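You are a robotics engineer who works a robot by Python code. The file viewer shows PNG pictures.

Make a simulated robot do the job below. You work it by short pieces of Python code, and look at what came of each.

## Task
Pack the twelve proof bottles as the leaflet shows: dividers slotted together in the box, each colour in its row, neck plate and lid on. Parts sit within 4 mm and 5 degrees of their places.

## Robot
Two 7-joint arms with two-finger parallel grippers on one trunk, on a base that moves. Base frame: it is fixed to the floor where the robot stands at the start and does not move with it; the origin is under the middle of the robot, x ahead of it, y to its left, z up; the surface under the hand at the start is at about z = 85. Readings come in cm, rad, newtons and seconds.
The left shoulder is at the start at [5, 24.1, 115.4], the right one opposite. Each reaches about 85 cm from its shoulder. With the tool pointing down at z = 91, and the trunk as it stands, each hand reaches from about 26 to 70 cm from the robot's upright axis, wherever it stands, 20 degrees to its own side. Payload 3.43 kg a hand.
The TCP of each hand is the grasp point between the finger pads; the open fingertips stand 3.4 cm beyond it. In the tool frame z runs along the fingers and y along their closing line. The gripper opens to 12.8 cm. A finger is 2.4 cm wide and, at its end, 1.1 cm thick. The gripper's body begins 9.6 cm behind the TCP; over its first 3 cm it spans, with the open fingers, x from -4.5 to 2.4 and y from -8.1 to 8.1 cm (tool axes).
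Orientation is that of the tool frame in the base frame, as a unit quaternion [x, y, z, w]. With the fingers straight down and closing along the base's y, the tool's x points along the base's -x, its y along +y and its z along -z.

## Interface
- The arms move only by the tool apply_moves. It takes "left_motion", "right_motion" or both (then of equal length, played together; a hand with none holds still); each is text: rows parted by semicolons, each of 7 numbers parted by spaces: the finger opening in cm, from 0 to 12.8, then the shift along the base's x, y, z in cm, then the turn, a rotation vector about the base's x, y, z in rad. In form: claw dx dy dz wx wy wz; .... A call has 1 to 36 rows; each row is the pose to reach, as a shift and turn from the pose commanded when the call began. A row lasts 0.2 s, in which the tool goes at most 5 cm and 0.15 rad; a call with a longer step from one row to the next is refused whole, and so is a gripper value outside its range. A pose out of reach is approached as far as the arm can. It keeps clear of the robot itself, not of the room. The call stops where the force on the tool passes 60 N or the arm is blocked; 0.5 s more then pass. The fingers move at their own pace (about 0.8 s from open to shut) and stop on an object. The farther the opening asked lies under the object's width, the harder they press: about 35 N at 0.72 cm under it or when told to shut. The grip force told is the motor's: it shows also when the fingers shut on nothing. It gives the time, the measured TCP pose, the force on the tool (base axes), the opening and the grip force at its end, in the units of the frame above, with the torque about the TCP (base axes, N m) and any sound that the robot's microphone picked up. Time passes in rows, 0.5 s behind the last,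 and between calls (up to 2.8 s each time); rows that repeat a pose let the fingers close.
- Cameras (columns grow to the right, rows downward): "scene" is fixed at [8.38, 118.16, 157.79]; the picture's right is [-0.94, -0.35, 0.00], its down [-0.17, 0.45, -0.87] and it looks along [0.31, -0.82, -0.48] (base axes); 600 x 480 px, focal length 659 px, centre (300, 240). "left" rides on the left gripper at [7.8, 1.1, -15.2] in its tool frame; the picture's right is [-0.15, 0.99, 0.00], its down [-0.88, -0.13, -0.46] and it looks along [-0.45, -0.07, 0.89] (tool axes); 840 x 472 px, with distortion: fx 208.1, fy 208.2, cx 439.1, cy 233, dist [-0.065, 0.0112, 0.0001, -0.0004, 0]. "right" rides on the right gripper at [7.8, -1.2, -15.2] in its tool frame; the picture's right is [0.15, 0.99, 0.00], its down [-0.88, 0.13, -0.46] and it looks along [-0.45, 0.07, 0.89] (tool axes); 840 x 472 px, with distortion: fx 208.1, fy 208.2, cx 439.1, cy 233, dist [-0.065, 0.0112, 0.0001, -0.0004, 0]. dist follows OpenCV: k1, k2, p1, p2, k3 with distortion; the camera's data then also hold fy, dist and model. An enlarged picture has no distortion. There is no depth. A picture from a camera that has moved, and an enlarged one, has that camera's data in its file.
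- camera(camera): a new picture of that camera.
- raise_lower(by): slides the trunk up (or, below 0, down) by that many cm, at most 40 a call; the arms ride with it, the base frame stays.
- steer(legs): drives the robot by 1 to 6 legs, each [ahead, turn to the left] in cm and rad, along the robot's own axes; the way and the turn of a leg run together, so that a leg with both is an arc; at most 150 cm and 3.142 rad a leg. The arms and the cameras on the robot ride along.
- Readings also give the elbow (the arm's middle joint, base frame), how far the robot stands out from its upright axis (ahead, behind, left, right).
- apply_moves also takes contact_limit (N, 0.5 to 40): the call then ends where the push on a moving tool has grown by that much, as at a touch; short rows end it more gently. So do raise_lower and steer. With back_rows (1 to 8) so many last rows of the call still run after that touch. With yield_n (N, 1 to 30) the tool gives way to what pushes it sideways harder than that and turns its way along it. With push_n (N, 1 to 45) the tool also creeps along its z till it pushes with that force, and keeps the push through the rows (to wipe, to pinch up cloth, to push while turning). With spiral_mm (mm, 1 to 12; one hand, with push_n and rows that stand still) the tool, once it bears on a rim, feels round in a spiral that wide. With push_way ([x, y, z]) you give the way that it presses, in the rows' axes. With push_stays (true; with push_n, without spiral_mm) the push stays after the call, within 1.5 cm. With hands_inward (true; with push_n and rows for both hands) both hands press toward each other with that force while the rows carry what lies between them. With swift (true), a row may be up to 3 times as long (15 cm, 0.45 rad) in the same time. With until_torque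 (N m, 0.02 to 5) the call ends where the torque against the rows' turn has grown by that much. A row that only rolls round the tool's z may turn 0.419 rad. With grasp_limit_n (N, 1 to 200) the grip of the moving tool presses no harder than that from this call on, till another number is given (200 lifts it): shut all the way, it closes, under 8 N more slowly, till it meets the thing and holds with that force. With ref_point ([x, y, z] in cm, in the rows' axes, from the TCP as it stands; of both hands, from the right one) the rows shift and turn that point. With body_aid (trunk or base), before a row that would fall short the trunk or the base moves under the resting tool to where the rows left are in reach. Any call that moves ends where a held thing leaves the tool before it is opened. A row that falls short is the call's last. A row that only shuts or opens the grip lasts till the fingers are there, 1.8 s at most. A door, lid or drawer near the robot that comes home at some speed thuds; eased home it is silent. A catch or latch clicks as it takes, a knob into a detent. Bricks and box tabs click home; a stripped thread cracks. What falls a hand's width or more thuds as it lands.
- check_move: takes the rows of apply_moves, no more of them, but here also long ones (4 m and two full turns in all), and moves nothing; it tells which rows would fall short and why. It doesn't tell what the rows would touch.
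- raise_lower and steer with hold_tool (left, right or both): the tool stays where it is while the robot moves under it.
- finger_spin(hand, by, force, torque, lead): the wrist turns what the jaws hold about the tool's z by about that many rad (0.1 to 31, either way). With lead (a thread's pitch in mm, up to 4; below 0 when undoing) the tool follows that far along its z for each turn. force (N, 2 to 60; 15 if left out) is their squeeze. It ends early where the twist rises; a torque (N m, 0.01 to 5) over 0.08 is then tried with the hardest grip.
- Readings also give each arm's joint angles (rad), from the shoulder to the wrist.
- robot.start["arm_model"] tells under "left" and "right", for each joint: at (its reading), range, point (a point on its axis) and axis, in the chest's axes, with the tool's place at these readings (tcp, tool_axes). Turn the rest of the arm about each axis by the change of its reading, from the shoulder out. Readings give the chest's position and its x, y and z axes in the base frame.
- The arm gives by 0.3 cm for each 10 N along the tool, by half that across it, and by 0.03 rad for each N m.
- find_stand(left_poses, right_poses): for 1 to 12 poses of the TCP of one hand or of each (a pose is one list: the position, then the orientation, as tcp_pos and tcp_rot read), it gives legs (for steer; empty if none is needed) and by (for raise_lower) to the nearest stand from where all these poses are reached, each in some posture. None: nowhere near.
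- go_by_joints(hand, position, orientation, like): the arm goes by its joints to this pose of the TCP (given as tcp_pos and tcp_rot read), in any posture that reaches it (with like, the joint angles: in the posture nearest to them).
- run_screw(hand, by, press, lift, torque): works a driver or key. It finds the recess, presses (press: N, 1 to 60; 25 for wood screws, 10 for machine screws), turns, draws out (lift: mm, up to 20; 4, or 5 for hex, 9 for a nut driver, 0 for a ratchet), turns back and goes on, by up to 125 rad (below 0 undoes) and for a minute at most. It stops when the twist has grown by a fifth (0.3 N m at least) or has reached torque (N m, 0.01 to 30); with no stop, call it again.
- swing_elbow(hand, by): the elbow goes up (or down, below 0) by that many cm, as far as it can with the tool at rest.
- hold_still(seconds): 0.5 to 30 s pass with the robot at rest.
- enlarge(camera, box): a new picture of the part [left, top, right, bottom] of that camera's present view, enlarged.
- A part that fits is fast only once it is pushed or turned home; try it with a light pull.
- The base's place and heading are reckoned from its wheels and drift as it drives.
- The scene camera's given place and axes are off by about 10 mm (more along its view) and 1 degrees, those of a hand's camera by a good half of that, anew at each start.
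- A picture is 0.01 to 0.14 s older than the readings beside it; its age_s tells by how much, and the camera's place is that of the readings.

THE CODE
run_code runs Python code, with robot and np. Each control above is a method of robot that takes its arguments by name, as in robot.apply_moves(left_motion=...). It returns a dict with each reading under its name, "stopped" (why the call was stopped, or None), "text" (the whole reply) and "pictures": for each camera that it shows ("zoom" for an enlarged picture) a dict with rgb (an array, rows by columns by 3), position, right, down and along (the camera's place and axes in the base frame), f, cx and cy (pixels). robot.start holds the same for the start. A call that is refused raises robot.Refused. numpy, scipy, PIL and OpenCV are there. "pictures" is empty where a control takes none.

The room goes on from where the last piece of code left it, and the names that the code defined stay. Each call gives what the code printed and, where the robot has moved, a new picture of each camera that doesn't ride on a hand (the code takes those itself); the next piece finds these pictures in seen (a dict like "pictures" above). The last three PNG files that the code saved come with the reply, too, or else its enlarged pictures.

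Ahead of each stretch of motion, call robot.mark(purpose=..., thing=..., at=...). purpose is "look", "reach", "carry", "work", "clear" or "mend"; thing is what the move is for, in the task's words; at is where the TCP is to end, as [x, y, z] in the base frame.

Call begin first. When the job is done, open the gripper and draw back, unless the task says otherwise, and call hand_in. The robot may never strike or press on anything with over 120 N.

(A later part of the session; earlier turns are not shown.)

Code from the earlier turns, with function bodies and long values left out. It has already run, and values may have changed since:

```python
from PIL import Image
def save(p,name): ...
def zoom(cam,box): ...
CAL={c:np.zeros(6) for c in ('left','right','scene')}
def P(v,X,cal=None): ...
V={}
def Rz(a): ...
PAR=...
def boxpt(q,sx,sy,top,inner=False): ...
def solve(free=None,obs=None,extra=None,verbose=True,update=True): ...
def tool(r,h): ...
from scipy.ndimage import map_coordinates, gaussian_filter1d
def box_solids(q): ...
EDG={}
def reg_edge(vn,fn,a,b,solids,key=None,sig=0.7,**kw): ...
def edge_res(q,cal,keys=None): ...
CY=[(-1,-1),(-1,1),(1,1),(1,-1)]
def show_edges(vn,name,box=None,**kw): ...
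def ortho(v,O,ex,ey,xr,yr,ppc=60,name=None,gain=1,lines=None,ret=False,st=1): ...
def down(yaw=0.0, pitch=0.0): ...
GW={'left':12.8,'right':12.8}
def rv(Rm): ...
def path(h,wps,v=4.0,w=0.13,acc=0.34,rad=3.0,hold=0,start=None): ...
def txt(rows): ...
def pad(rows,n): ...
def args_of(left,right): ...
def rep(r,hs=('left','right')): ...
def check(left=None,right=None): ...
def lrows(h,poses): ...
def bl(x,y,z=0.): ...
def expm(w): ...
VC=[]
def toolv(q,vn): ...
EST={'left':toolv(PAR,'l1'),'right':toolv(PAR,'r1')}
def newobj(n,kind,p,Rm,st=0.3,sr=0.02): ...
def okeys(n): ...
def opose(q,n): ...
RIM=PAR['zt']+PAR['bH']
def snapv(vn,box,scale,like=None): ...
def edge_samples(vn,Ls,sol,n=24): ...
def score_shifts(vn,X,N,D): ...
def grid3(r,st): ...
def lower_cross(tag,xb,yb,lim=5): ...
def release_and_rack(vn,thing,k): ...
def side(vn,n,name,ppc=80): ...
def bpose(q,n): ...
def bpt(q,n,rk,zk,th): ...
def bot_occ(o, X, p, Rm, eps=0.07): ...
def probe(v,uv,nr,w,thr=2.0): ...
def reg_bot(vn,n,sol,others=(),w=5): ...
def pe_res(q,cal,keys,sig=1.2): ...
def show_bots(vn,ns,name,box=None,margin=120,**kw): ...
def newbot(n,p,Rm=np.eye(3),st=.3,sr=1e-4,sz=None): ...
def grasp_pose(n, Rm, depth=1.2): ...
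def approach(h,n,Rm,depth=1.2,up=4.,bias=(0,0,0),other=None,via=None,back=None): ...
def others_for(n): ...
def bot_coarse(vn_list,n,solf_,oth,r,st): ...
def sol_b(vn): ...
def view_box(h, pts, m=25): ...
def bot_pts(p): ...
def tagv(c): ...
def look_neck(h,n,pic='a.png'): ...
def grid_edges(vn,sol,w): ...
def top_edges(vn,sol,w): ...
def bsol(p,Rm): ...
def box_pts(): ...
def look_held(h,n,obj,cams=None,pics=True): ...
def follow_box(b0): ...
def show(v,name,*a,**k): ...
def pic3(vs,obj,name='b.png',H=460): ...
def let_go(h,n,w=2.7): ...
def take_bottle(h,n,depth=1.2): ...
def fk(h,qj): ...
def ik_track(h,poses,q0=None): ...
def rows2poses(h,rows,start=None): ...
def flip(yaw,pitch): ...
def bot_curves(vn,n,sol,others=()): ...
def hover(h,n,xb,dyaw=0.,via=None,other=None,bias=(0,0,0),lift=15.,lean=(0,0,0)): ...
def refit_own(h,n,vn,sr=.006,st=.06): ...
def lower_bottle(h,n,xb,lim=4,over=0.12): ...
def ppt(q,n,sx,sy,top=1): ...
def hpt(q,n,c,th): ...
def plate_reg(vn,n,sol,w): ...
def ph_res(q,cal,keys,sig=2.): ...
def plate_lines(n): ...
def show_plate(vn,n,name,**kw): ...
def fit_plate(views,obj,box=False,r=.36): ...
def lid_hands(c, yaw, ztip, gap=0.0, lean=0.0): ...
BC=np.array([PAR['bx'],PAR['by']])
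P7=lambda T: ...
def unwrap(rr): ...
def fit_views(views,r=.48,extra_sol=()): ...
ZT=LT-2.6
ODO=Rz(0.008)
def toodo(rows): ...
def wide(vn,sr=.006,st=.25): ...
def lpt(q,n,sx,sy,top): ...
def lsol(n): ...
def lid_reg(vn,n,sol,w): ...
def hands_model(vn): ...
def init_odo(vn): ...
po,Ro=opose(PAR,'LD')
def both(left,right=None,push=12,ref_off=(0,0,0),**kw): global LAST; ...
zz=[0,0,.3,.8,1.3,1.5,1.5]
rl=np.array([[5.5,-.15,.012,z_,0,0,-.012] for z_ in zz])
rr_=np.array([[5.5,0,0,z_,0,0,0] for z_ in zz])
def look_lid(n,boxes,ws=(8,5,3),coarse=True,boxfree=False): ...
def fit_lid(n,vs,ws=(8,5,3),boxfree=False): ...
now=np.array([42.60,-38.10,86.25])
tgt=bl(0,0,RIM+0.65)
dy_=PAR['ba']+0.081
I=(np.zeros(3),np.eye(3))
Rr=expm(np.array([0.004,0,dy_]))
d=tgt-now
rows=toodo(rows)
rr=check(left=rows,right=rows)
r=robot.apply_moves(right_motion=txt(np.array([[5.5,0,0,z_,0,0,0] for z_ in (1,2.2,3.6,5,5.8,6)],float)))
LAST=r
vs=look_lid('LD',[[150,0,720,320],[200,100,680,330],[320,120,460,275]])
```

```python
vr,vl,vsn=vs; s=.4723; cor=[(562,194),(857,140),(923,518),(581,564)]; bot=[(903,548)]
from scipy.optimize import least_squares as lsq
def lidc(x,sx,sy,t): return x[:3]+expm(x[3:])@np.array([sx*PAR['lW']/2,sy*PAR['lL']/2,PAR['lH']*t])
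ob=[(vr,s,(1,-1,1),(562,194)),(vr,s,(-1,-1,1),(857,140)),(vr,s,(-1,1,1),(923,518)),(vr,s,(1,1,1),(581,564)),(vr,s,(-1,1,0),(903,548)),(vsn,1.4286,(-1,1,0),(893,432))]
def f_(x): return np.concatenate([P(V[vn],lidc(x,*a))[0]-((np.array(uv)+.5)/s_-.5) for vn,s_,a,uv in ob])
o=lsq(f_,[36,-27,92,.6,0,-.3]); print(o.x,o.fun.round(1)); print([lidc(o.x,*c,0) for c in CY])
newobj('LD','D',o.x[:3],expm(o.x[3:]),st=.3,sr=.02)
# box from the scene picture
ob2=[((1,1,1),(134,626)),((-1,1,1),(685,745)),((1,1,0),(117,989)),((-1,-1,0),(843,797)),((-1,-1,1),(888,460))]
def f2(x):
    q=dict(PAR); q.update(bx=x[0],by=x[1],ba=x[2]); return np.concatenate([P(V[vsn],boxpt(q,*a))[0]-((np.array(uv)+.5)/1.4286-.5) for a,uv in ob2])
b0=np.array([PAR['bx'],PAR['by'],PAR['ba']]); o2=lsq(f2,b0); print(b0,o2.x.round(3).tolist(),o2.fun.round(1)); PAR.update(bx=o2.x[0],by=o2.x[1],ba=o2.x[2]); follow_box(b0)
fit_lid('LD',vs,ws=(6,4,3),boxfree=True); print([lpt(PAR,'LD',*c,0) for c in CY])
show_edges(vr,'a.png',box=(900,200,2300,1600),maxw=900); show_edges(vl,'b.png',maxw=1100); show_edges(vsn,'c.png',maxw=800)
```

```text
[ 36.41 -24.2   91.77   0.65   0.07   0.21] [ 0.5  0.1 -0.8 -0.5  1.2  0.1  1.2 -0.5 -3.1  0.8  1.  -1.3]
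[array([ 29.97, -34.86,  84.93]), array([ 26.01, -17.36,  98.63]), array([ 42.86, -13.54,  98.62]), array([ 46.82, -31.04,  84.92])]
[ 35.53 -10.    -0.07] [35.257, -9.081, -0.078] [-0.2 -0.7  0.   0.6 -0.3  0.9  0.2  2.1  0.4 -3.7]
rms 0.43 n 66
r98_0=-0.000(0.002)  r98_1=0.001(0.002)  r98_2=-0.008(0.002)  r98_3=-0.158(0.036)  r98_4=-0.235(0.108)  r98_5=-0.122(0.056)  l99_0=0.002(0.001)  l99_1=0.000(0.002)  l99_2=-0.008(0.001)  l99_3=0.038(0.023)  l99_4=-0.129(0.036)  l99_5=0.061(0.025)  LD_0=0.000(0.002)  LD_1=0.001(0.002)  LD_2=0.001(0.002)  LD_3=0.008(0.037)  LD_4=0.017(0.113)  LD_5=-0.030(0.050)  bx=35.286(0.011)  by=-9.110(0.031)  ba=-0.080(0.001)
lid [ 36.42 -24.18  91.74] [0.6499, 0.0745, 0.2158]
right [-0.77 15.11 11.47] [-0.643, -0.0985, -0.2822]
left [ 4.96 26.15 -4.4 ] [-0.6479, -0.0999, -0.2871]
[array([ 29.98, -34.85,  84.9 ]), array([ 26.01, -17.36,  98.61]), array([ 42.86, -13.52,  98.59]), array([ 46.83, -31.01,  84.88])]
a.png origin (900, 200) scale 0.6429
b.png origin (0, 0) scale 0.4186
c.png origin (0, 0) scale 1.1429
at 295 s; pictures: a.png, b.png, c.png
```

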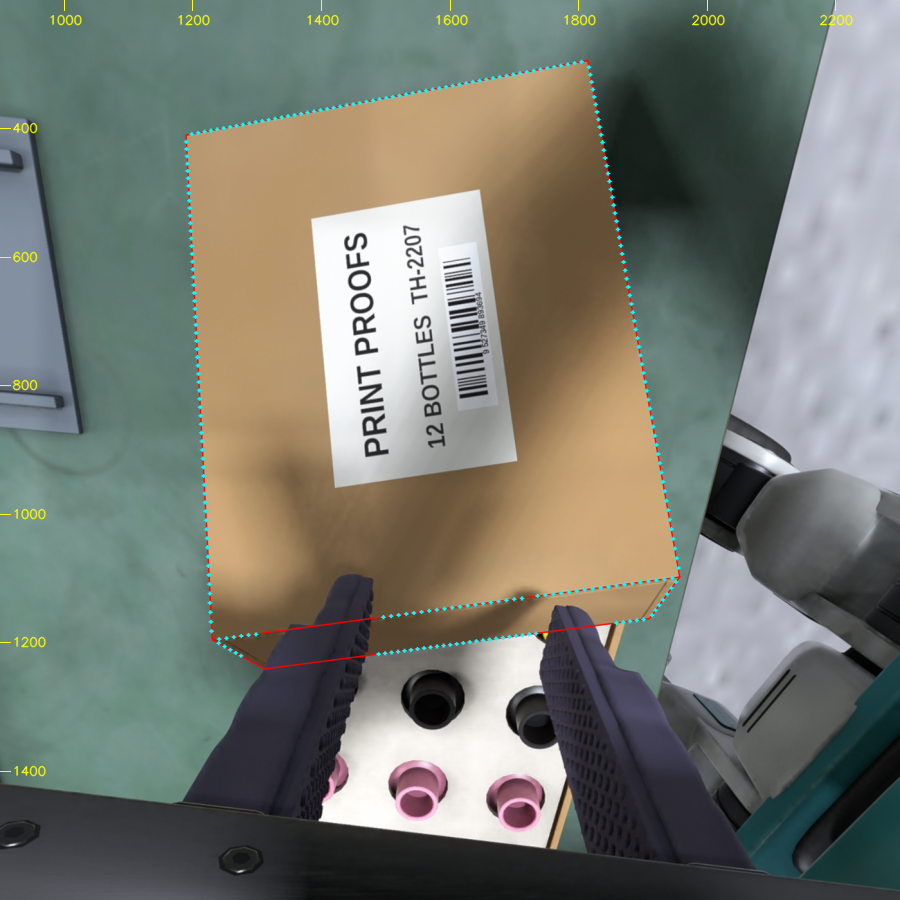

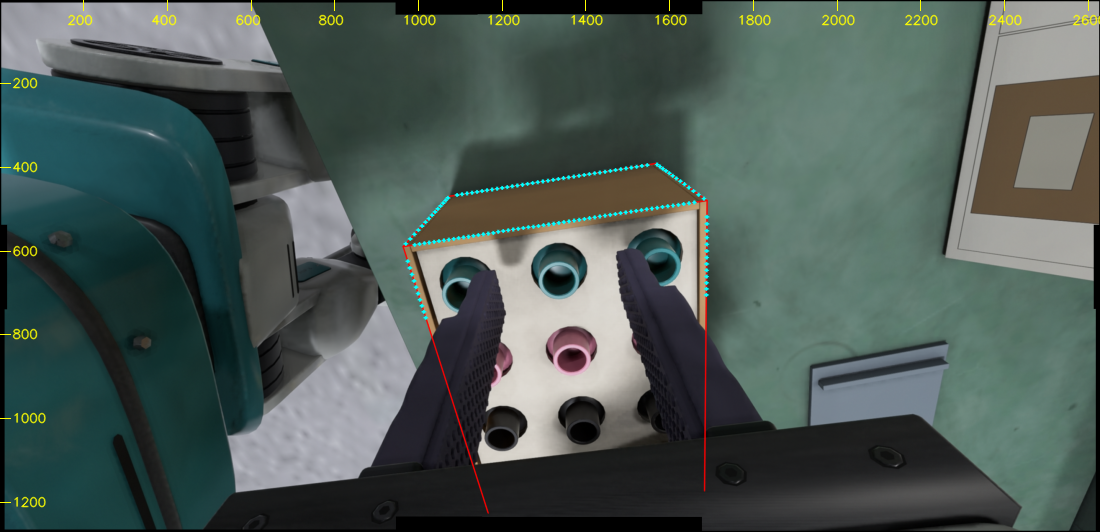

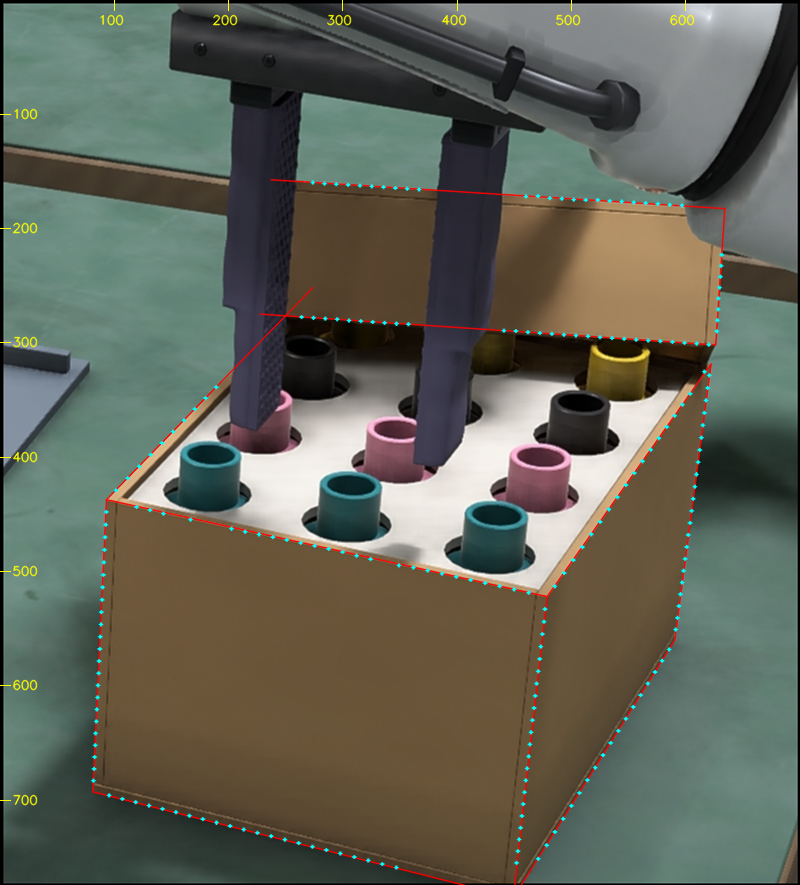

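```python
EST['right']=toolv(PAR,vr); EST['left']=toolv(PAR,vl); GW['left']=GW['right']=5.5
po,Ro=opose(PAR,'LD')
def on_lid(o,h,gap,dep,up=0.):
    s=1 if h=='left' else -1
    return o[0]+o[1]@[0,s*(PAR['lL']/2+1.2+gap),PAR['lH']-dep+3.5+up],o[1]@down(-s*np.pi/2)
def fpts(T,w=5.5): return np.array([T[0]+T[1]@[a,s*(w/2+b),z] for a in(-1.2,1.2) for s in(-1,1) for b in(0,1.1) for z in(3.6,1,-2,-5)])
def clear_lid(T,o):
    L=(fpts(T)-o[0])@o[1]-[0,0,PAR['lH']/2]; return np.linalg.norm(np.maximum(np.abs(L)-[PAR['lW']/2,PAR['lL']/2,PAR['lH']/2],0),axis=1).min()
o=(po,Ro); DEP={'left':2.9,'right':2.35}
wl=path('left',[on_lid(o,'left',2.5,DEP['left'],2.)+(5.5,2.),on_lid(o,'left',.55,DEP['left'])+(5.5,)],v=2.6,w=.1,hold=1)
wr=path('right',[on_lid(o,'right',.8,DEP['right'],6.5)+(5.5,3.),on_lid(o,'right',.5,DEP['right'])+(5.5,)],v=3.2,w=.12,hold=1)
for h,w_ in (('left',wl),('right',wr)):
    Ps=rows2poses(h,w_); print(h,len(w_),'lid clearance',np.round([clear_lid(T,o) for T in Ps],1),'lowest',np.round([fpts(T)[:,2].min() for T in Ps],1))
n=max(len(wl),len(wr)); print('apart',np.round([np.linalg.norm(a[0]-b[0]) for a,b in zip(rows2poses('left',pad(wl,n)),rows2poses('right',pad(wr,n)))],0))
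check(left=toodo(wl),right=toodo(wr))
# later stages
piv=po+Ro@[0,PAR['lL']/2,0]; Rb=Rz(PAR['ba'])
o1=(po+[0,0,1.5],Ro); p2=np.array([bl(0,-6.5)[0],bl(0,-6.5)[1],99.6]); o2=(p2-Rb@[0,PAR['lL']/2,0],Rb); o3=(bl(0,0,99.4),Rb); o4=(bl(0,0,93.2),Rb); print(piv,p2)
check(**{h:toodo(lrows(h,[on_lid(x,h,0,DEP[h]) for x in (o,o1,o2,o3,o4)])) for h in EST})
for h in EST: print(h,ik_track(h,[(ODO@p,ODO@Rm) for p,Rm in [on_lid(x,h,0,DEP[h]) for x in (o,o2,o3)]][:0]))
```

```text
left 11 lid clearance [11.8 10.6  9.   7.4  6.1  5.   3.9  2.5  1.2  0.6  0.6] lowest [100.6 100.8 101.1 101.5 101.9 102.4 102.9 103.  101.7 100.8 100.8]
right 14 lid clearance [3.1 2.1 2.3 2.5 2.7 2.9 3.2 3.4 3.7 3.4 0.9 0.5 0.5 0.5] lowest [105.8 104.6 102.8 101.   99.2  97.5  95.8  94.1  92.5  90.5  87.8  86.2  85.4  85.4]
apart [20. 20. 19. 20. 20. 20. 21. 22. 24. 26. 26. 26. 26. 26.]
left hand would fall short: row 9, 10, 11, 12, 13, 14 (row 9: the arm would meet the robot's body; short by 1.5 cm and 0.035 rad; no clear posture reaches the last pose from here; with body_aid the robot looks for a place from which the rows are in reach)
[ 34.44 -15.44  98.6 ] [ 34.77 -15.59  99.6 ]
left hand would fall short: row 1, 2 (row 1: the arm would meet the robot's body; short by 1.0 cm and 0.035 rad; another posture of the arm reaches the last pose; with body_aid the robot looks for a place from which the rows are in reach)
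left []
right []
at 295 s; pictures: scene
```

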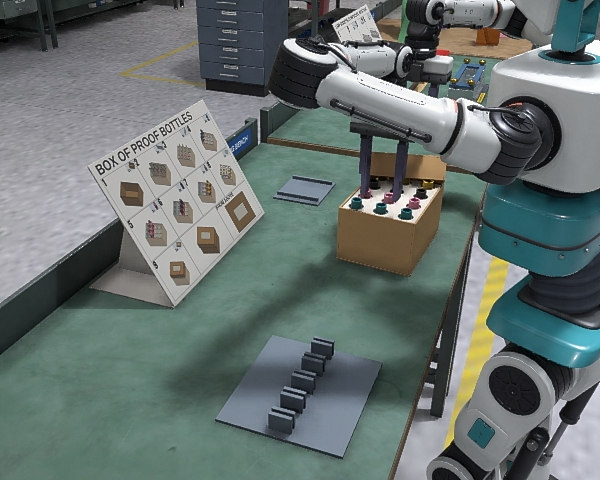

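```python
DL={'left':.26,'right':.04}; DEP={'left':2.4,'right':2.35}
def on_lid(o,h,gap,dep,up=0.):
    s=1 if h=='left' else -1; Rl=down(-s*np.pi/2,DL[h]); c=np.array([0,s*(PAR['lL']/2+gap),PAR['lH']-dep+up])
    return o[0]+o[1]@(c-Rl@[-1.2,0,3.5]),o[1]@Rl
o=(po,Ro)
wl=path('left',[on_lid(o,'left',2.5,DEP['left'],2.)+(5.5,2.),on_lid(o,'left',.5,DEP['left'])+(5.5,)],v=2.4,w=.1,hold=1)
wr=path('right',[on_lid(o,'right',.8,DEP['right'],6.5)+(5.5,3.),on_lid(o,'right',.5,DEP['right'])+(5.5,)],v=3.2,w=.12,acc=.3,hold=1)
for h,w_ in (('left',wl),('right',wr)):
    Ps=rows2poses(h,w_); print(h,len(w_),'lid clearance',np.round([clear_lid(T,o) for T in Ps],1),'lowest',np.round([fpts(T)[:,2].min() for T in Ps],1))
r1=check(left=toodo(wl),right=toodo(wr))
r2=check(**{h:toodo(lrows(h,[on_lid(x,h,-.6,DEP[h]) for x in (o,o1,o2,o3,o4)])) for h in EST})
assert 'every row' in r1['text'] and 'every row' in r2['text']
robot.mark(purpose='mend',thing='lid',at=list(map(float,on_lid(o,'right',0,DEP['right'])[0])))
LAST=robot.apply_moves(**args_of(toodo(wl),toodo(wr))); rep(LAST)
vs=look_lid('LD',[[280,130,620,320],[260,100,640,320],[320,120,460,275]])
fit_lid('LD',vs,ws=(8,5,3))
show_edges(vs[0],'a.png',maxw=1000,gain=1.5); show_edges(vs[1],'b.png',maxw=1000,gain=1.3); show_edges(vs[2],'c.png',maxw=700)
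```

```text
left 11 lid clearance [11.7 10.6  8.9  7.4  6.1  4.9  3.8  2.3  1.   0.5  0.5] lowest [100.7 101.  101.4 101.8 102.3 102.8 103.3 103.3 101.9 101.1 101.1]
right 14 lid clearance [3.1 2.2 2.2 2.4 2.7 2.9 3.1 3.4 3.7 3.1 0.8 0.5 0.5 0.5] lowest [105.9 104.7 103.  101.1  99.3  97.5  95.7  94.   92.3  90.   87.5  86.1  85.3  85.3]
every row is in reach
every row is in reach
t 297.7 stopped: None
  left [ 35.02 -16.81 104.8 ] yaw -1.335 z-axis [ -91.  376. -922.] w 5.54 gf 0.1 F [-0.6, -0.1, -0.4] M [0.01, 0.03, -0.03] q [ 1.9  -0.12 -1.85  1.25  2.12 -1.76  0.34]
  right [ 39.87 -38.07  88.69] yaw 1.801 z-axis [-144.  618. -773.] w 5.47 gf 0.0 F [-0.5, -0.6, -0.4] M [0.02, -0.01, 0.03] q [ 1.24  0.53 -1.41  0.81 -1.13  1.63  1.18]
   ["left joints allow a turn about the tool's z of: [3.316, -2.269]", "right joints allow a turn about the tool's z of: [1.92, -4.189]"]
rms 0.42 n 66
r101_0=0.001(0.002)  r101_1=0.000(0.002)  r101_2=-0.008(0.002)  r101_3=-0.236(0.039)  r101_4=-0.422(0.064)  r101_5=-0.022(0.059)  l102_0=-0.001(0.002)  l102_1=-0.000(0.002)  l102_2=-0.007(0.001)  l102_3=0.042(0.020)  l102_4=-0.237(0.056)  l102_5=0.118(0.023)  LD_0=0.001(0.002)  LD_1=0.001(0.002)  LD_2=-0.000(0.002)  LD_3=-0.003(0.023)  LD_4=0.046(0.056)  LD_5=-0.037(0.031)
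lid [ 36.41 -24.15  91.74] [0.6503, 0.0739, 0.2147]
right [ -0.04 -13.4    6.48] [0.0355, 0.0002, 0.001]
left [ 0.07 13.76  6.04] [-0.2579, 0.001, 0.0032]
a.png origin (0, 0) scale 0.5556
b.png origin (0, 0) scale 0.4864
c.png origin (0, 0) scale 1.0
at 298 s; pictures: scene, a.png, b.png, c.png
```

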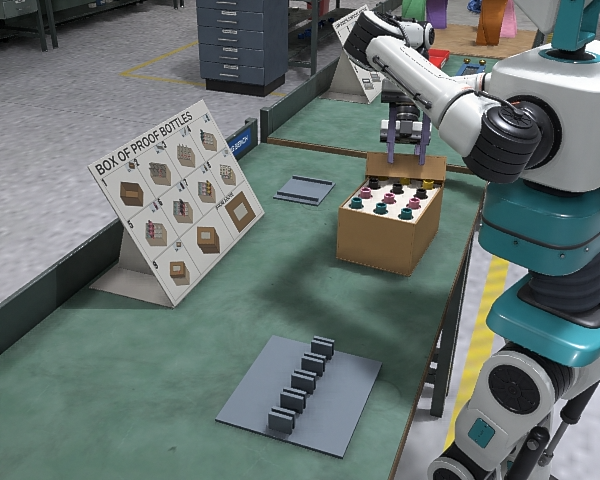

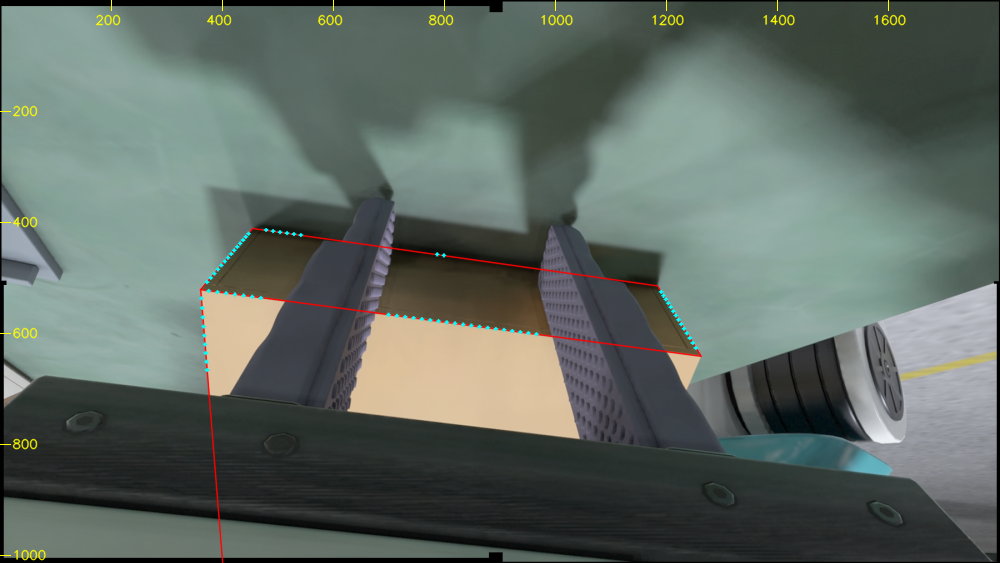

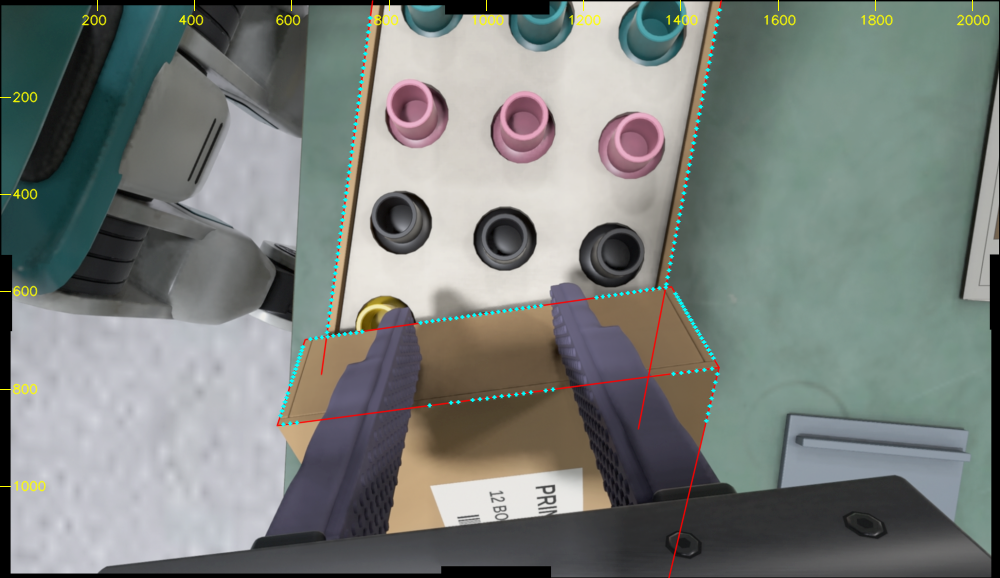

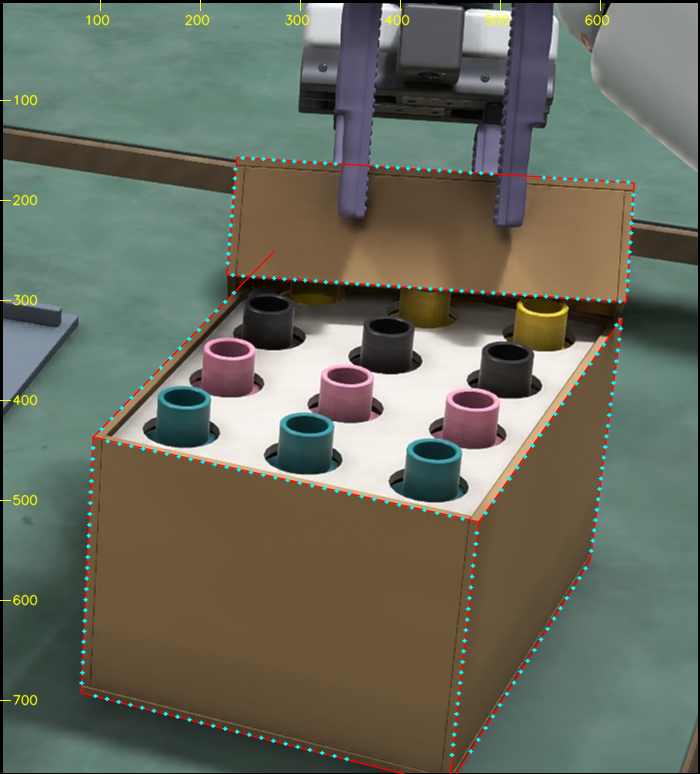

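```python
po,Ro=opose(PAR,'LD'); ay=Ro[:,1]
wl=np.array([np.r_[5.5,-ay*.35*k,0,0,0] for k in (.5,1)]); wr=np.array([np.r_[5.5,ay*.72*k,0,0,0] for k in (.5,1)])
LAST=robot.apply_moves(**args_of(toodo(wl),toodo(wr))); rep(LAST)
r=both(np.array([[5.5,0,0,0,0,0,0]]*7,float),push=25)
def sq(r,ay):
    for h in ('left','right'):
        F=np.array(r[h+'_ft_force']); print(h,'along',(F@ay).round(1),'rest',F-(F@ay)*ay,'M',r[h+'_moment'])
    print('apart',np.linalg.norm(tool(r,'left')[0]-tool(r,'right')[0]).round(2))
sq(r,ay)
```

```text
t 298.4 stopped: None
  left [ 35.01 -17.14 104.72] yaw -1.338 z-axis [ -90.  376. -922.] w 5.54 gf 0.1 F [-0.3, 0.7, 0.9] M [0.01, 0.02, -0.02] q [ 1.89 -0.14 -1.86  1.23  2.12 -1.76  0.34]
  right [ 39.71 -37.38  89.14] yaw 1.800 z-axis [-142.  618. -773.] w 5.47 gf 0.0 F [0.8, -1.6, 0.0] M [-0.06, -0.02, 0.01] q [ 1.24  0.55 -1.4   0.86 -1.13  1.62  1.21]
   ["left joints allow a turn about the tool's z of: [3.316, -2.269]", "right joints allow a turn about the tool's z of: [1.92, -4.189]"]
t 300.0 stopped: None
  left [ 35.13 -17.39 104.5 ] yaw -1.344 z-axis [ -98.  410. -907.] w 5.54 gf 0.1 F [-4.0, 19.7, 14.2] M [0.74, 0.31, -0.13] q [ 1.88 -0.17 -1.86  1.17  2.12 -1.8   0.31]
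  right [ 39.5  -37.59  89.22] yaw 1.793 z-axis [-136.  596. -791.] w 5.45 gf 0.2 F [4.9, -20.0, -14.0] M [-0.53, -0.26, 0.11] q [ 1.24  0.58 -1.41  0.92 -1.15  1.6   1.25]
   ['left_mean force: [-4.01, 15.99, 12.77]', 'right_mean force: [3.99, -16.13, -10.8]', "left joints allow a turn about the tool's z of: [3.316, -2.094]", "right joints allow a turn about the tool's z of: [1.745, -4.189]"]
left along 24.6 rest [ 0.3   0.65 -0.74] M [0.74, 0.31, -0.13]
right along -24.9 rest [ 0.55 -0.74  1.11] M [-0.53, -0.26, 0.11]
apart 25.7
at 300 s; pictures: scene
```

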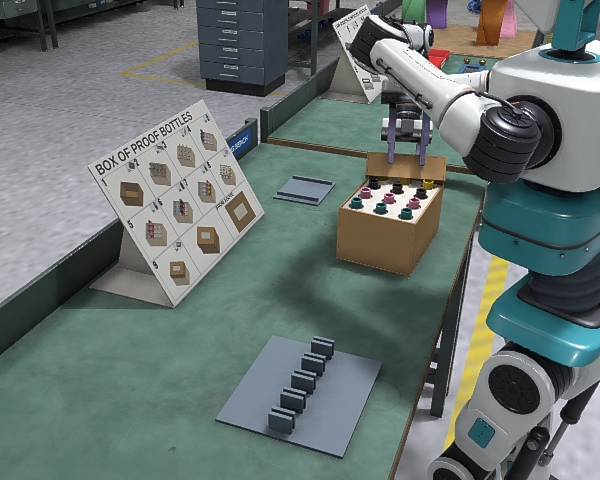

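```python
def rel_lid(vs,n='LD'):
    po,Ro=opose(PAR,n); return {h:(Ro.T@(toolv(PAR,vn)[0]-po),Ro.T@toolv(PAR,vn)[1]) for h,vn in (('right',vs[0]),('left',vs[1]))}
r=both(np.array([[5.5,0,0,z_,0,0,0] for z_ in (.15,.45,.8,1.15,1.4,1.5)]),push=25); sq(r,ay)
vs=look_lid('LD',[[290,150,610,320],[260,100,640,320],[320,110,460,275]])
newobj('LD','D',po+[0,0,1.45],Ro,st=.2,sr=.02)
def coarse_lid(n,vs,r=.4):
    Ls=[(lpt(PAR,n,*CY[i],t),lpt(PAR,n,*CY[(i+1)%4],t)) for i in range(4) for t in(0,1)]+[(lpt(PAR,n,*c,0),lpt(PAR,n,*c,1)) for c in CY]
    so=sum([bsol(*o) for o in others_for('')],[]); D=grid3(r,r/8); s=0
    for vn in vs: X,N=edge_samples(vn,Ls,box_solids(PAR)+hands_model(vn)+so+lsol(n)); s=s+score_shifts(vn,X,N,D)
    d=D[s.argmax()]
    for i in range(3): PAR[f'{n}_{3+i}']+=float(d[i])
    return d
print(coarse_lid('LD',vs)); fit_lid('LD',vs,ws=(8,5,3))
show_edges(vs[0],'a.png',maxw=900,gain=1.5); show_edges(vs[1],'b.png',maxw=900,gain=1.3); show_edges(vs[2],'c.png',maxw=600)
```

```text
t 301.7 stopped: None
  left [ 35.1  -17.44 105.94] yaw -1.344 z-axis [ -97.  411. -906.] w 5.54 gf 0.0 F [-5.0, 19.6, 13.7] M [0.72, 0.31, -0.21] q [ 1.9  -0.17 -1.84  1.16  2.13 -1.83  0.3 ]
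  right [ 39.36 -37.48  90.71] yaw 1.792 z-axis [-136.  594. -793.] w 5.45 gf 0.0 F [4.1, -20.1, -15.6] M [-0.69, -0.27, 0.13] q [ 1.27  0.59 -1.4   0.95 -1.15  1.61  1.28]
   ["left joints allow a turn about the tool's z of: [3.316, -2.094]", "right joints allow a turn about the tool's z of: [1.745, -4.189]"]
left along 24.4 rest [-0.73  0.71 -1.12] M [0.72, 0.31, -0.21]
right along -25.8 rest [-0.41 -0.14  0.06] M [-0.69, -0.27, 0.13]
apart 25.53
[-0.   -0.   -0.35]
rms 0.52 n 70
r104_0=-0.000(0.002)  r104_1=0.001(0.002)  r104_2=-0.008(0.002)  r104_3=-0.231(0.036)  r104_4=-0.500(0.067)  r104_5=0.143(0.076)  l105_0=0.001(0.002)  l105_1=0.000(0.002)  l105_2=-0.007(0.001)  l105_3=-0.129(0.021)  l105_4=-0.131(0.058)  l105_5=0.110(0.025)  LD_0=-0.018(0.003)  LD_1=-0.002(0.002)  LD_2=-0.005(0.001)  LD_3=-0.032(0.021)  LD_4=-0.149(0.058)  LD_5=-0.199(0.036)
lid [ 36.38 -24.3   92.99] [0.6319, 0.0728, 0.2098]
right [ -0.26 -12.47   6.74] [0.0179, 0.0024, -0.0012]
left [ 0.   13.2   6.38] [-0.2014, -0.0007, 0.0008]
a.png origin (0, 0) scale 0.536
b.png origin (0, 0) scale 0.4377
c.png origin (0, 0) scale 0.8571
at 302 s; pictures: scene, a.png, b.png, c.png
```

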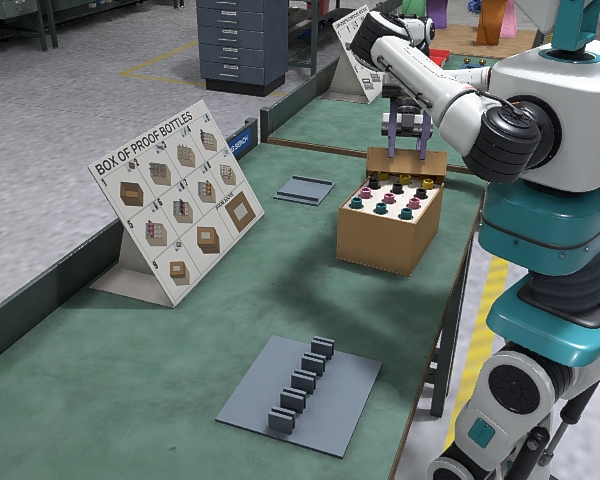

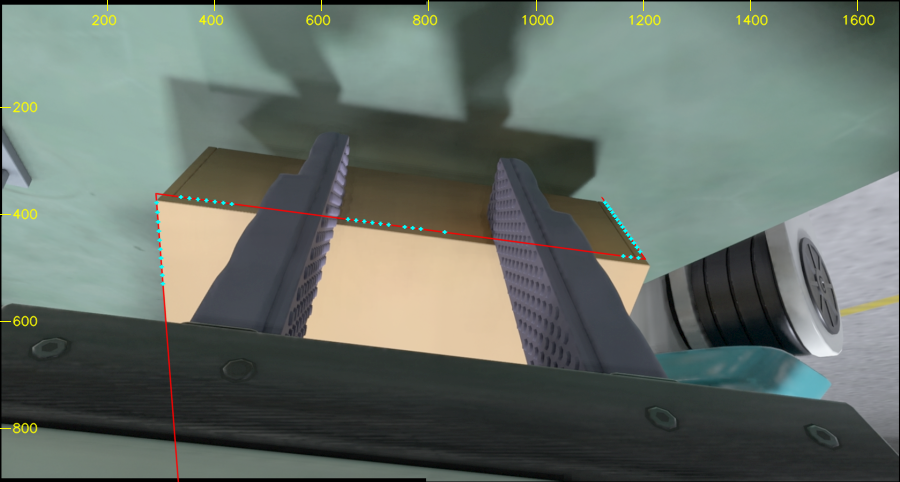

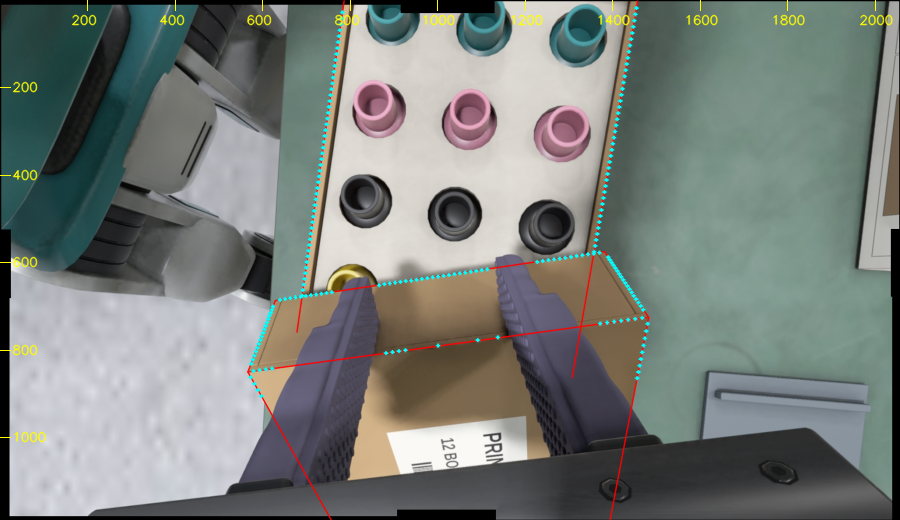

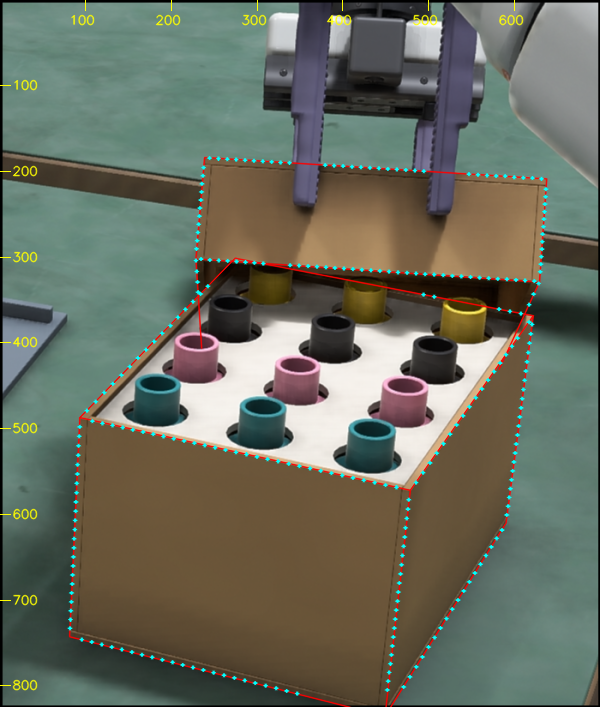

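```python
def wall_view(vn,delta):
    p,Rm=toolv(PAR,vn); ez=Rm@np.array([-np.sin(delta),0,-np.cos(delta)]); O=p+Rm@[-1.2,0,3.5]
    im,xs,ys=ortho(V[vn],O,Rm[:,1],ez,(-10,10),(-4.5,4.5),40,ret=True); return im,xs,ys
def hold_depth(vs,name=None):
    ims=[]
    for vn,dl in ((vs[0],.02),(vs[1],.2)):
        im,xs,ys=wall_view(vn,dl); pr=im[:,np.abs(xs)<1.6].astype(float).mean(1); g=np.linalg.norm(gaussian_filter1d(pr,2.5,axis=0,order=1),axis=1)
        up=np.where(ys>0.3,g,0); lo=np.where(ys<-1.5,g,0); print(vn,'top edge above tips %.2f'%ys[up.argmax()],'lower edge %.2f'%ys[lo.argmax()]); ims.append(im)
    if name: Image.fromarray(np.hstack(ims)).save(name)
hold_depth(vs,'d.png')
po,Ro=opose(PAR,'LD'); piv=po+Ro@[0,PAR['lL']/2,0]; Rb=Rz(PAR['ba']); print(piv)
p2=bl(0,-6.3,99.7); Drot=rv(Rb@Ro.T)
def ramp(n,a=4):
    sp=np.minimum(1,np.minimum(np.arange(1,n+1),np.arange(n,0,-1))/a); return np.cumsum(sp)/sp.sum()
rows=toodo([np.r_[5.5,(p2-piv)*k,Drot*k] for k in ramp(24)])
pr_=tool(LAST,'right')[0]; ref=ODO@(piv-toolv(PAR,vs[0])[0]); print(ref,rows[-1])
def tcp_rows(h,rows,ref):
    p=tool(LAST,h)[0]; c=tool(LAST,'right')[0]+ref
    return np.array([np.r_[r_[0],c+r_[1:4]+expm(r_[4:])@(p-c)-p,r_[4:]] for r_ in rows])
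rr=check(left=tcp_rows('left',rows,ref),right=tcp_rows('right',rows,ref)); assert 'every row' in rr['text']
LAST=r=robot.apply_moves(**args_of(rows,rows),hands_inward=True,push_n=25,ref_point=list(map(float,ref))); rep(r); sq(r,Rb[:,1])
vs=look_lid('LD',[[290,150,610,320],[260,100,640,320],[320,105,460,275]]); hold_depth(vs,'a.png')
newobj('LD','D',p2-Rb@[0,PAR['lL']/2,0],Rb,st=.3,sr=.03)
print(coarse_lid('LD',vs,.56)); fit_lid('LD',vs,ws=(9,5,3))
show_edges(vs[1],'b.png',maxw=900,gain=1.3); show_edges(vs[2],'c.png',maxw=700)
```

```text
r104 top edge above tips 2.37 lower edge -4.20
l105 top edge above tips 2.25 lower edge -3.13
[ 34.43 -15.43  99.68]
[-4.91 22.6   8.66] [ 5.5   0.35  0.04  0.02 -0.63 -0.05 -0.29]
every row is in reach
t 306.8 stopped: None
  left [ 34.8  -13.05 106.59] yaw -1.640 z-axis [ -18. -197. -980.] w 5.57 gf 0.1 F [1.7, 25.8, -0.3] M [0.79, -0.04, -0.23] q [ 1.92  0.44 -1.68  1.99  1.83 -1.3   0.28]
  right [ 32.98 -38.63 106.76] yaw 1.499 z-axis [    5.    18. -1000.] w 5.49 gf 0.0 F [-1.0, -24.9, -0.2] M [-0.85, 0.03, 0.13] q [ 1.67  0.86 -1.44  1.8  -1.44  1.75  2.2 ]
   ["left joints allow a turn about the tool's z of: [3.316, -3.316]", "right joints allow a turn about the tool's z of: [0.698, -5.236]"]
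left along 25.9 rest [-0.37  0.03 -0.3 ] M [0.79, -0.04, -0.23]
right along -24.9 rest [ 0.99 -0.08 -0.2 ] M [-0.85, 0.03, 0.13]
apart 25.65
r107 top edge above tips 2.30 lower edge -3.15
l108 top edge above tips 2.07 lower edge -3.18
[-0.07  0.35  0.42]
rms 1.67 n 70
r107_0=0.002(0.002)  r107_1=0.000(0.002)  r107_2=-0.008(0.002)  r107_3=-0.454(0.046)  r107_4=0.432(0.108)  r107_5=0.158(0.076)  l108_0=0.002(0.002)  l108_1=0.001(0.002)  l108_2=-0.005(0.002)  l108_3=0.039(0.027)  l108_4=0.724(0.116)  l108_5=0.425(0.054)  LD_0=-0.006(0.003)  LD_1=-0.006(0.002)  LD_2=0.006(0.002)  LD_3=-0.218(0.032)  LD_4=1.041(0.107)  LD_5=0.782(0.049)
bad ('l108', 'boxpt', '(-1, -1, 1)', '(-1, 1, 1)') [2.2 2. ] 44
lid [ 33.66 -25.6  100.48] [-0.0055, -0.006, -0.0745]
right [ -0.08 -12.6    6.56] [0.026, 0.0053, -0.0032]
left [-0.01 13.29  6.65] [-0.1915, 0.0139, 0.0013]
b.png origin (0, 0) scale 0.4377
c.png origin (0, 0) scale 1.0
at 307 s; pictures: scene, a.png, b.png, c.png
```

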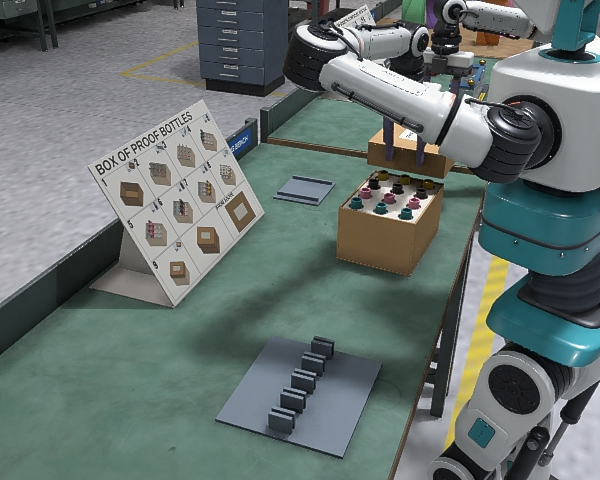

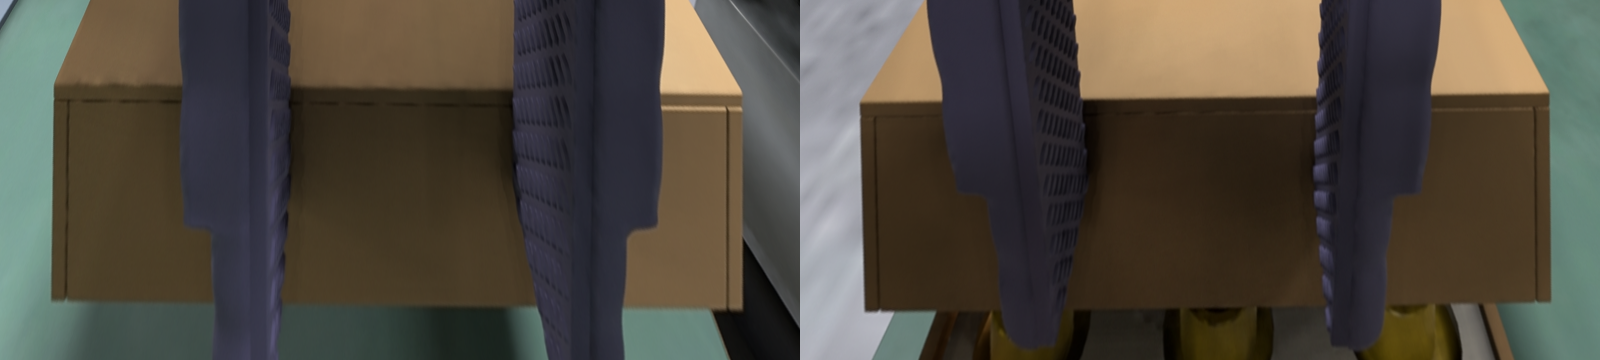

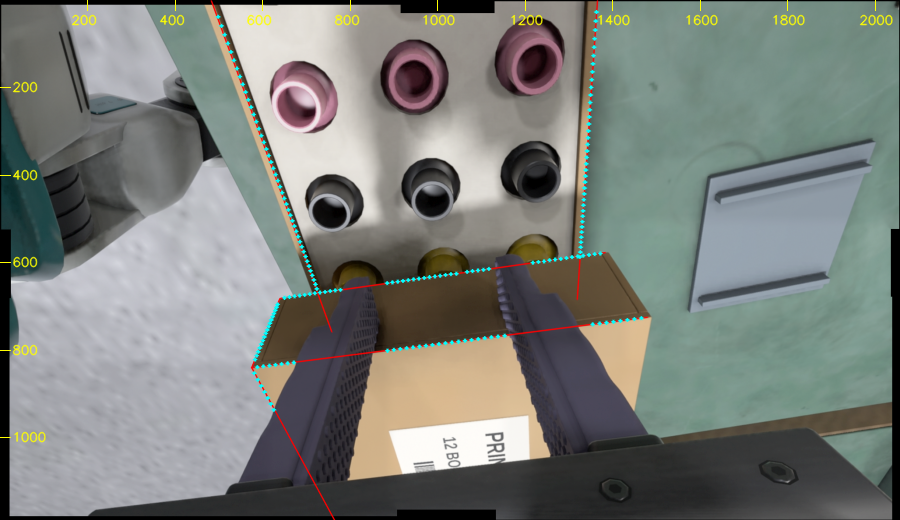

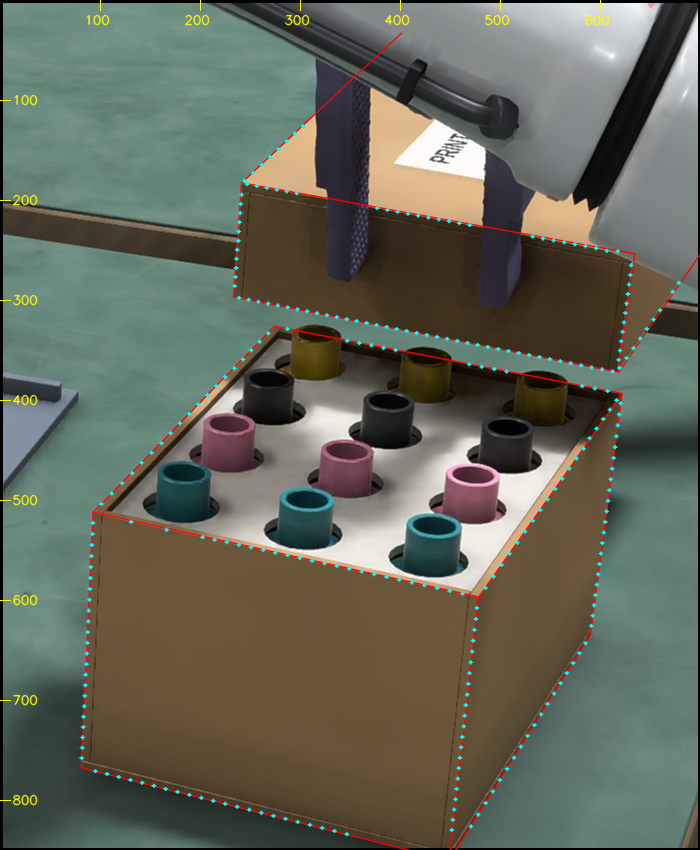

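```python
a=robot.camera(camera='scene')['pictures']['scene']; 
z=zoom('scene',[290,100,470,300]); save(z,'s.png')
l=robot.camera(camera='left')['pictures']['left']; r=robot.camera(camera='right')['pictures']['right']
Image.fromarray(np.vstack([l['rgb'],r['rgb']]).astype(np.uint8)).save('lr.png')
rep(LAST)
```

```text
t 306.8 stopped: None
  left [ 34.8  -13.05 106.59] yaw -1.640 z-axis [ -18. -197. -980.] w 5.57 gf 0.1 F [1.7, 25.8, -0.3] M [0.79, -0.04, -0.23] q [ 1.92  0.44 -1.68  1.99  1.83 -1.3   0.28]
  right [ 32.98 -38.63 106.76] yaw 1.499 z-axis [    5.    18. -1000.] w 5.49 gf 0.0 F [-1.0, -24.9, -0.2] M [-0.85, 0.03, 0.13] q [ 1.67  0.86 -1.44  1.8  -1.44  1.75  2.2 ]
   ["left joints allow a turn about the tool's z of: [3.316, -3.316]", "right joints allow a turn about the tool's z of: [0.698, -5.236]"]
at 307 s; pictures: s.png, lr.png
```

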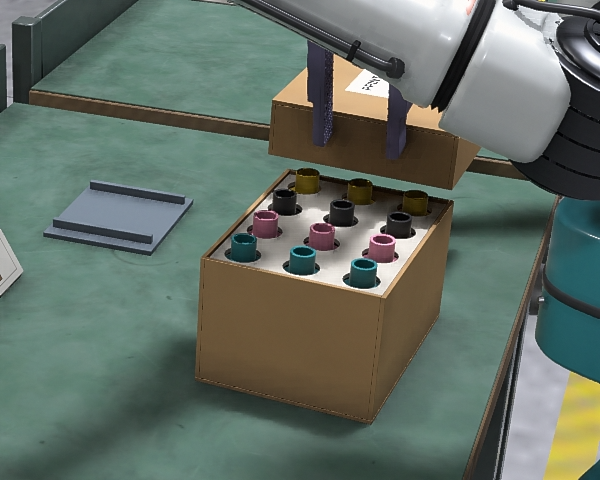

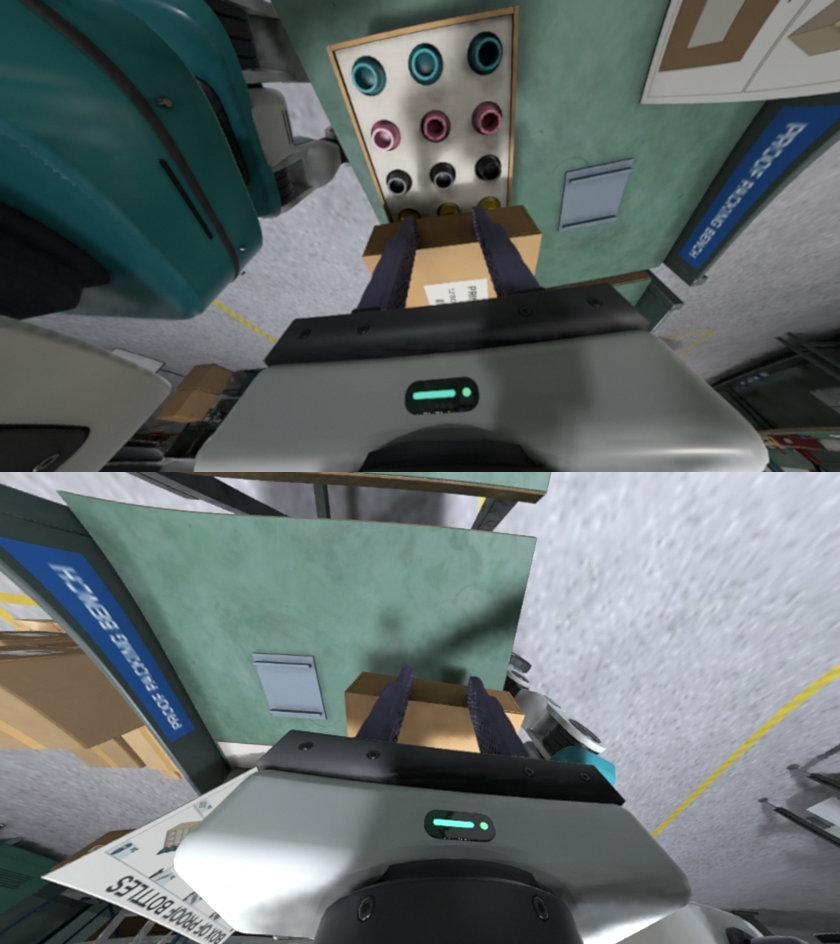

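```python
vs=look_lid('LD',[[290,150,610,320],[260,10,640,320],[320,105,460,275]])
print(vs)
def lid_from_readings():
    D=Rz(-.008); pl,Rl=tool(LAST,'left'); pr,Rr=tool(LAST,'right')
    Tr=toolv(PAR,vs[0]); Tl=toolv(PAR,vs[1])
    return Tr,Tl
Tr,Tl=lid_from_readings(); print(Tr[0],Tl[0])
R0=Rz(-.078)
pr_=Tr[0]-R0@np.array([-.1,-12.5,6.55]); pl_=Tl[0]-R0@np.array([0,13.25,6.6]); print(pr_,pl_)
newobj('LD','D',(pr_+pl_)/2,R0)
def lid_lines(n='LD'):
    return [[lpt(PAR,n,*CY[i],t),lpt(PAR,n,*CY[(i+1)%4],t)] for i in range(4) for t in(0,1)]+[[lpt(PAR,n,*c,0),lpt(PAR,n,*c,1)] for c in CY]
def box_lines():
    return [[boxpt(PAR,*CY[i],t),boxpt(PAR,*CY[(i+1)%4],t)] for i in range(4) for t in(0,1)]+[[boxpt(PAR,*c,0),boxpt(PAR,*c,1)] for c in CY]
for vn,nm in zip(vs,['a.png','b.png','c.png']): show(V[vn],nm,lines=lid_lines()+box_lines(),gain=1.4,maxw=1200)
```

```text
['r110', 'l111', 's112']
[ 32.75 -38.81 106.95] [ 34.46 -13.31 106.64]
[ 33.82 -26.36 100.4 ] [ 33.43 -26.52 100.04]
a.png origin (0, 0) scale 0.7147
b.png origin (0, 0) scale 0.5545
c.png origin (0, 0) scale 1.4118
at 307 s; pictures: a.png, b.png, c.png
```

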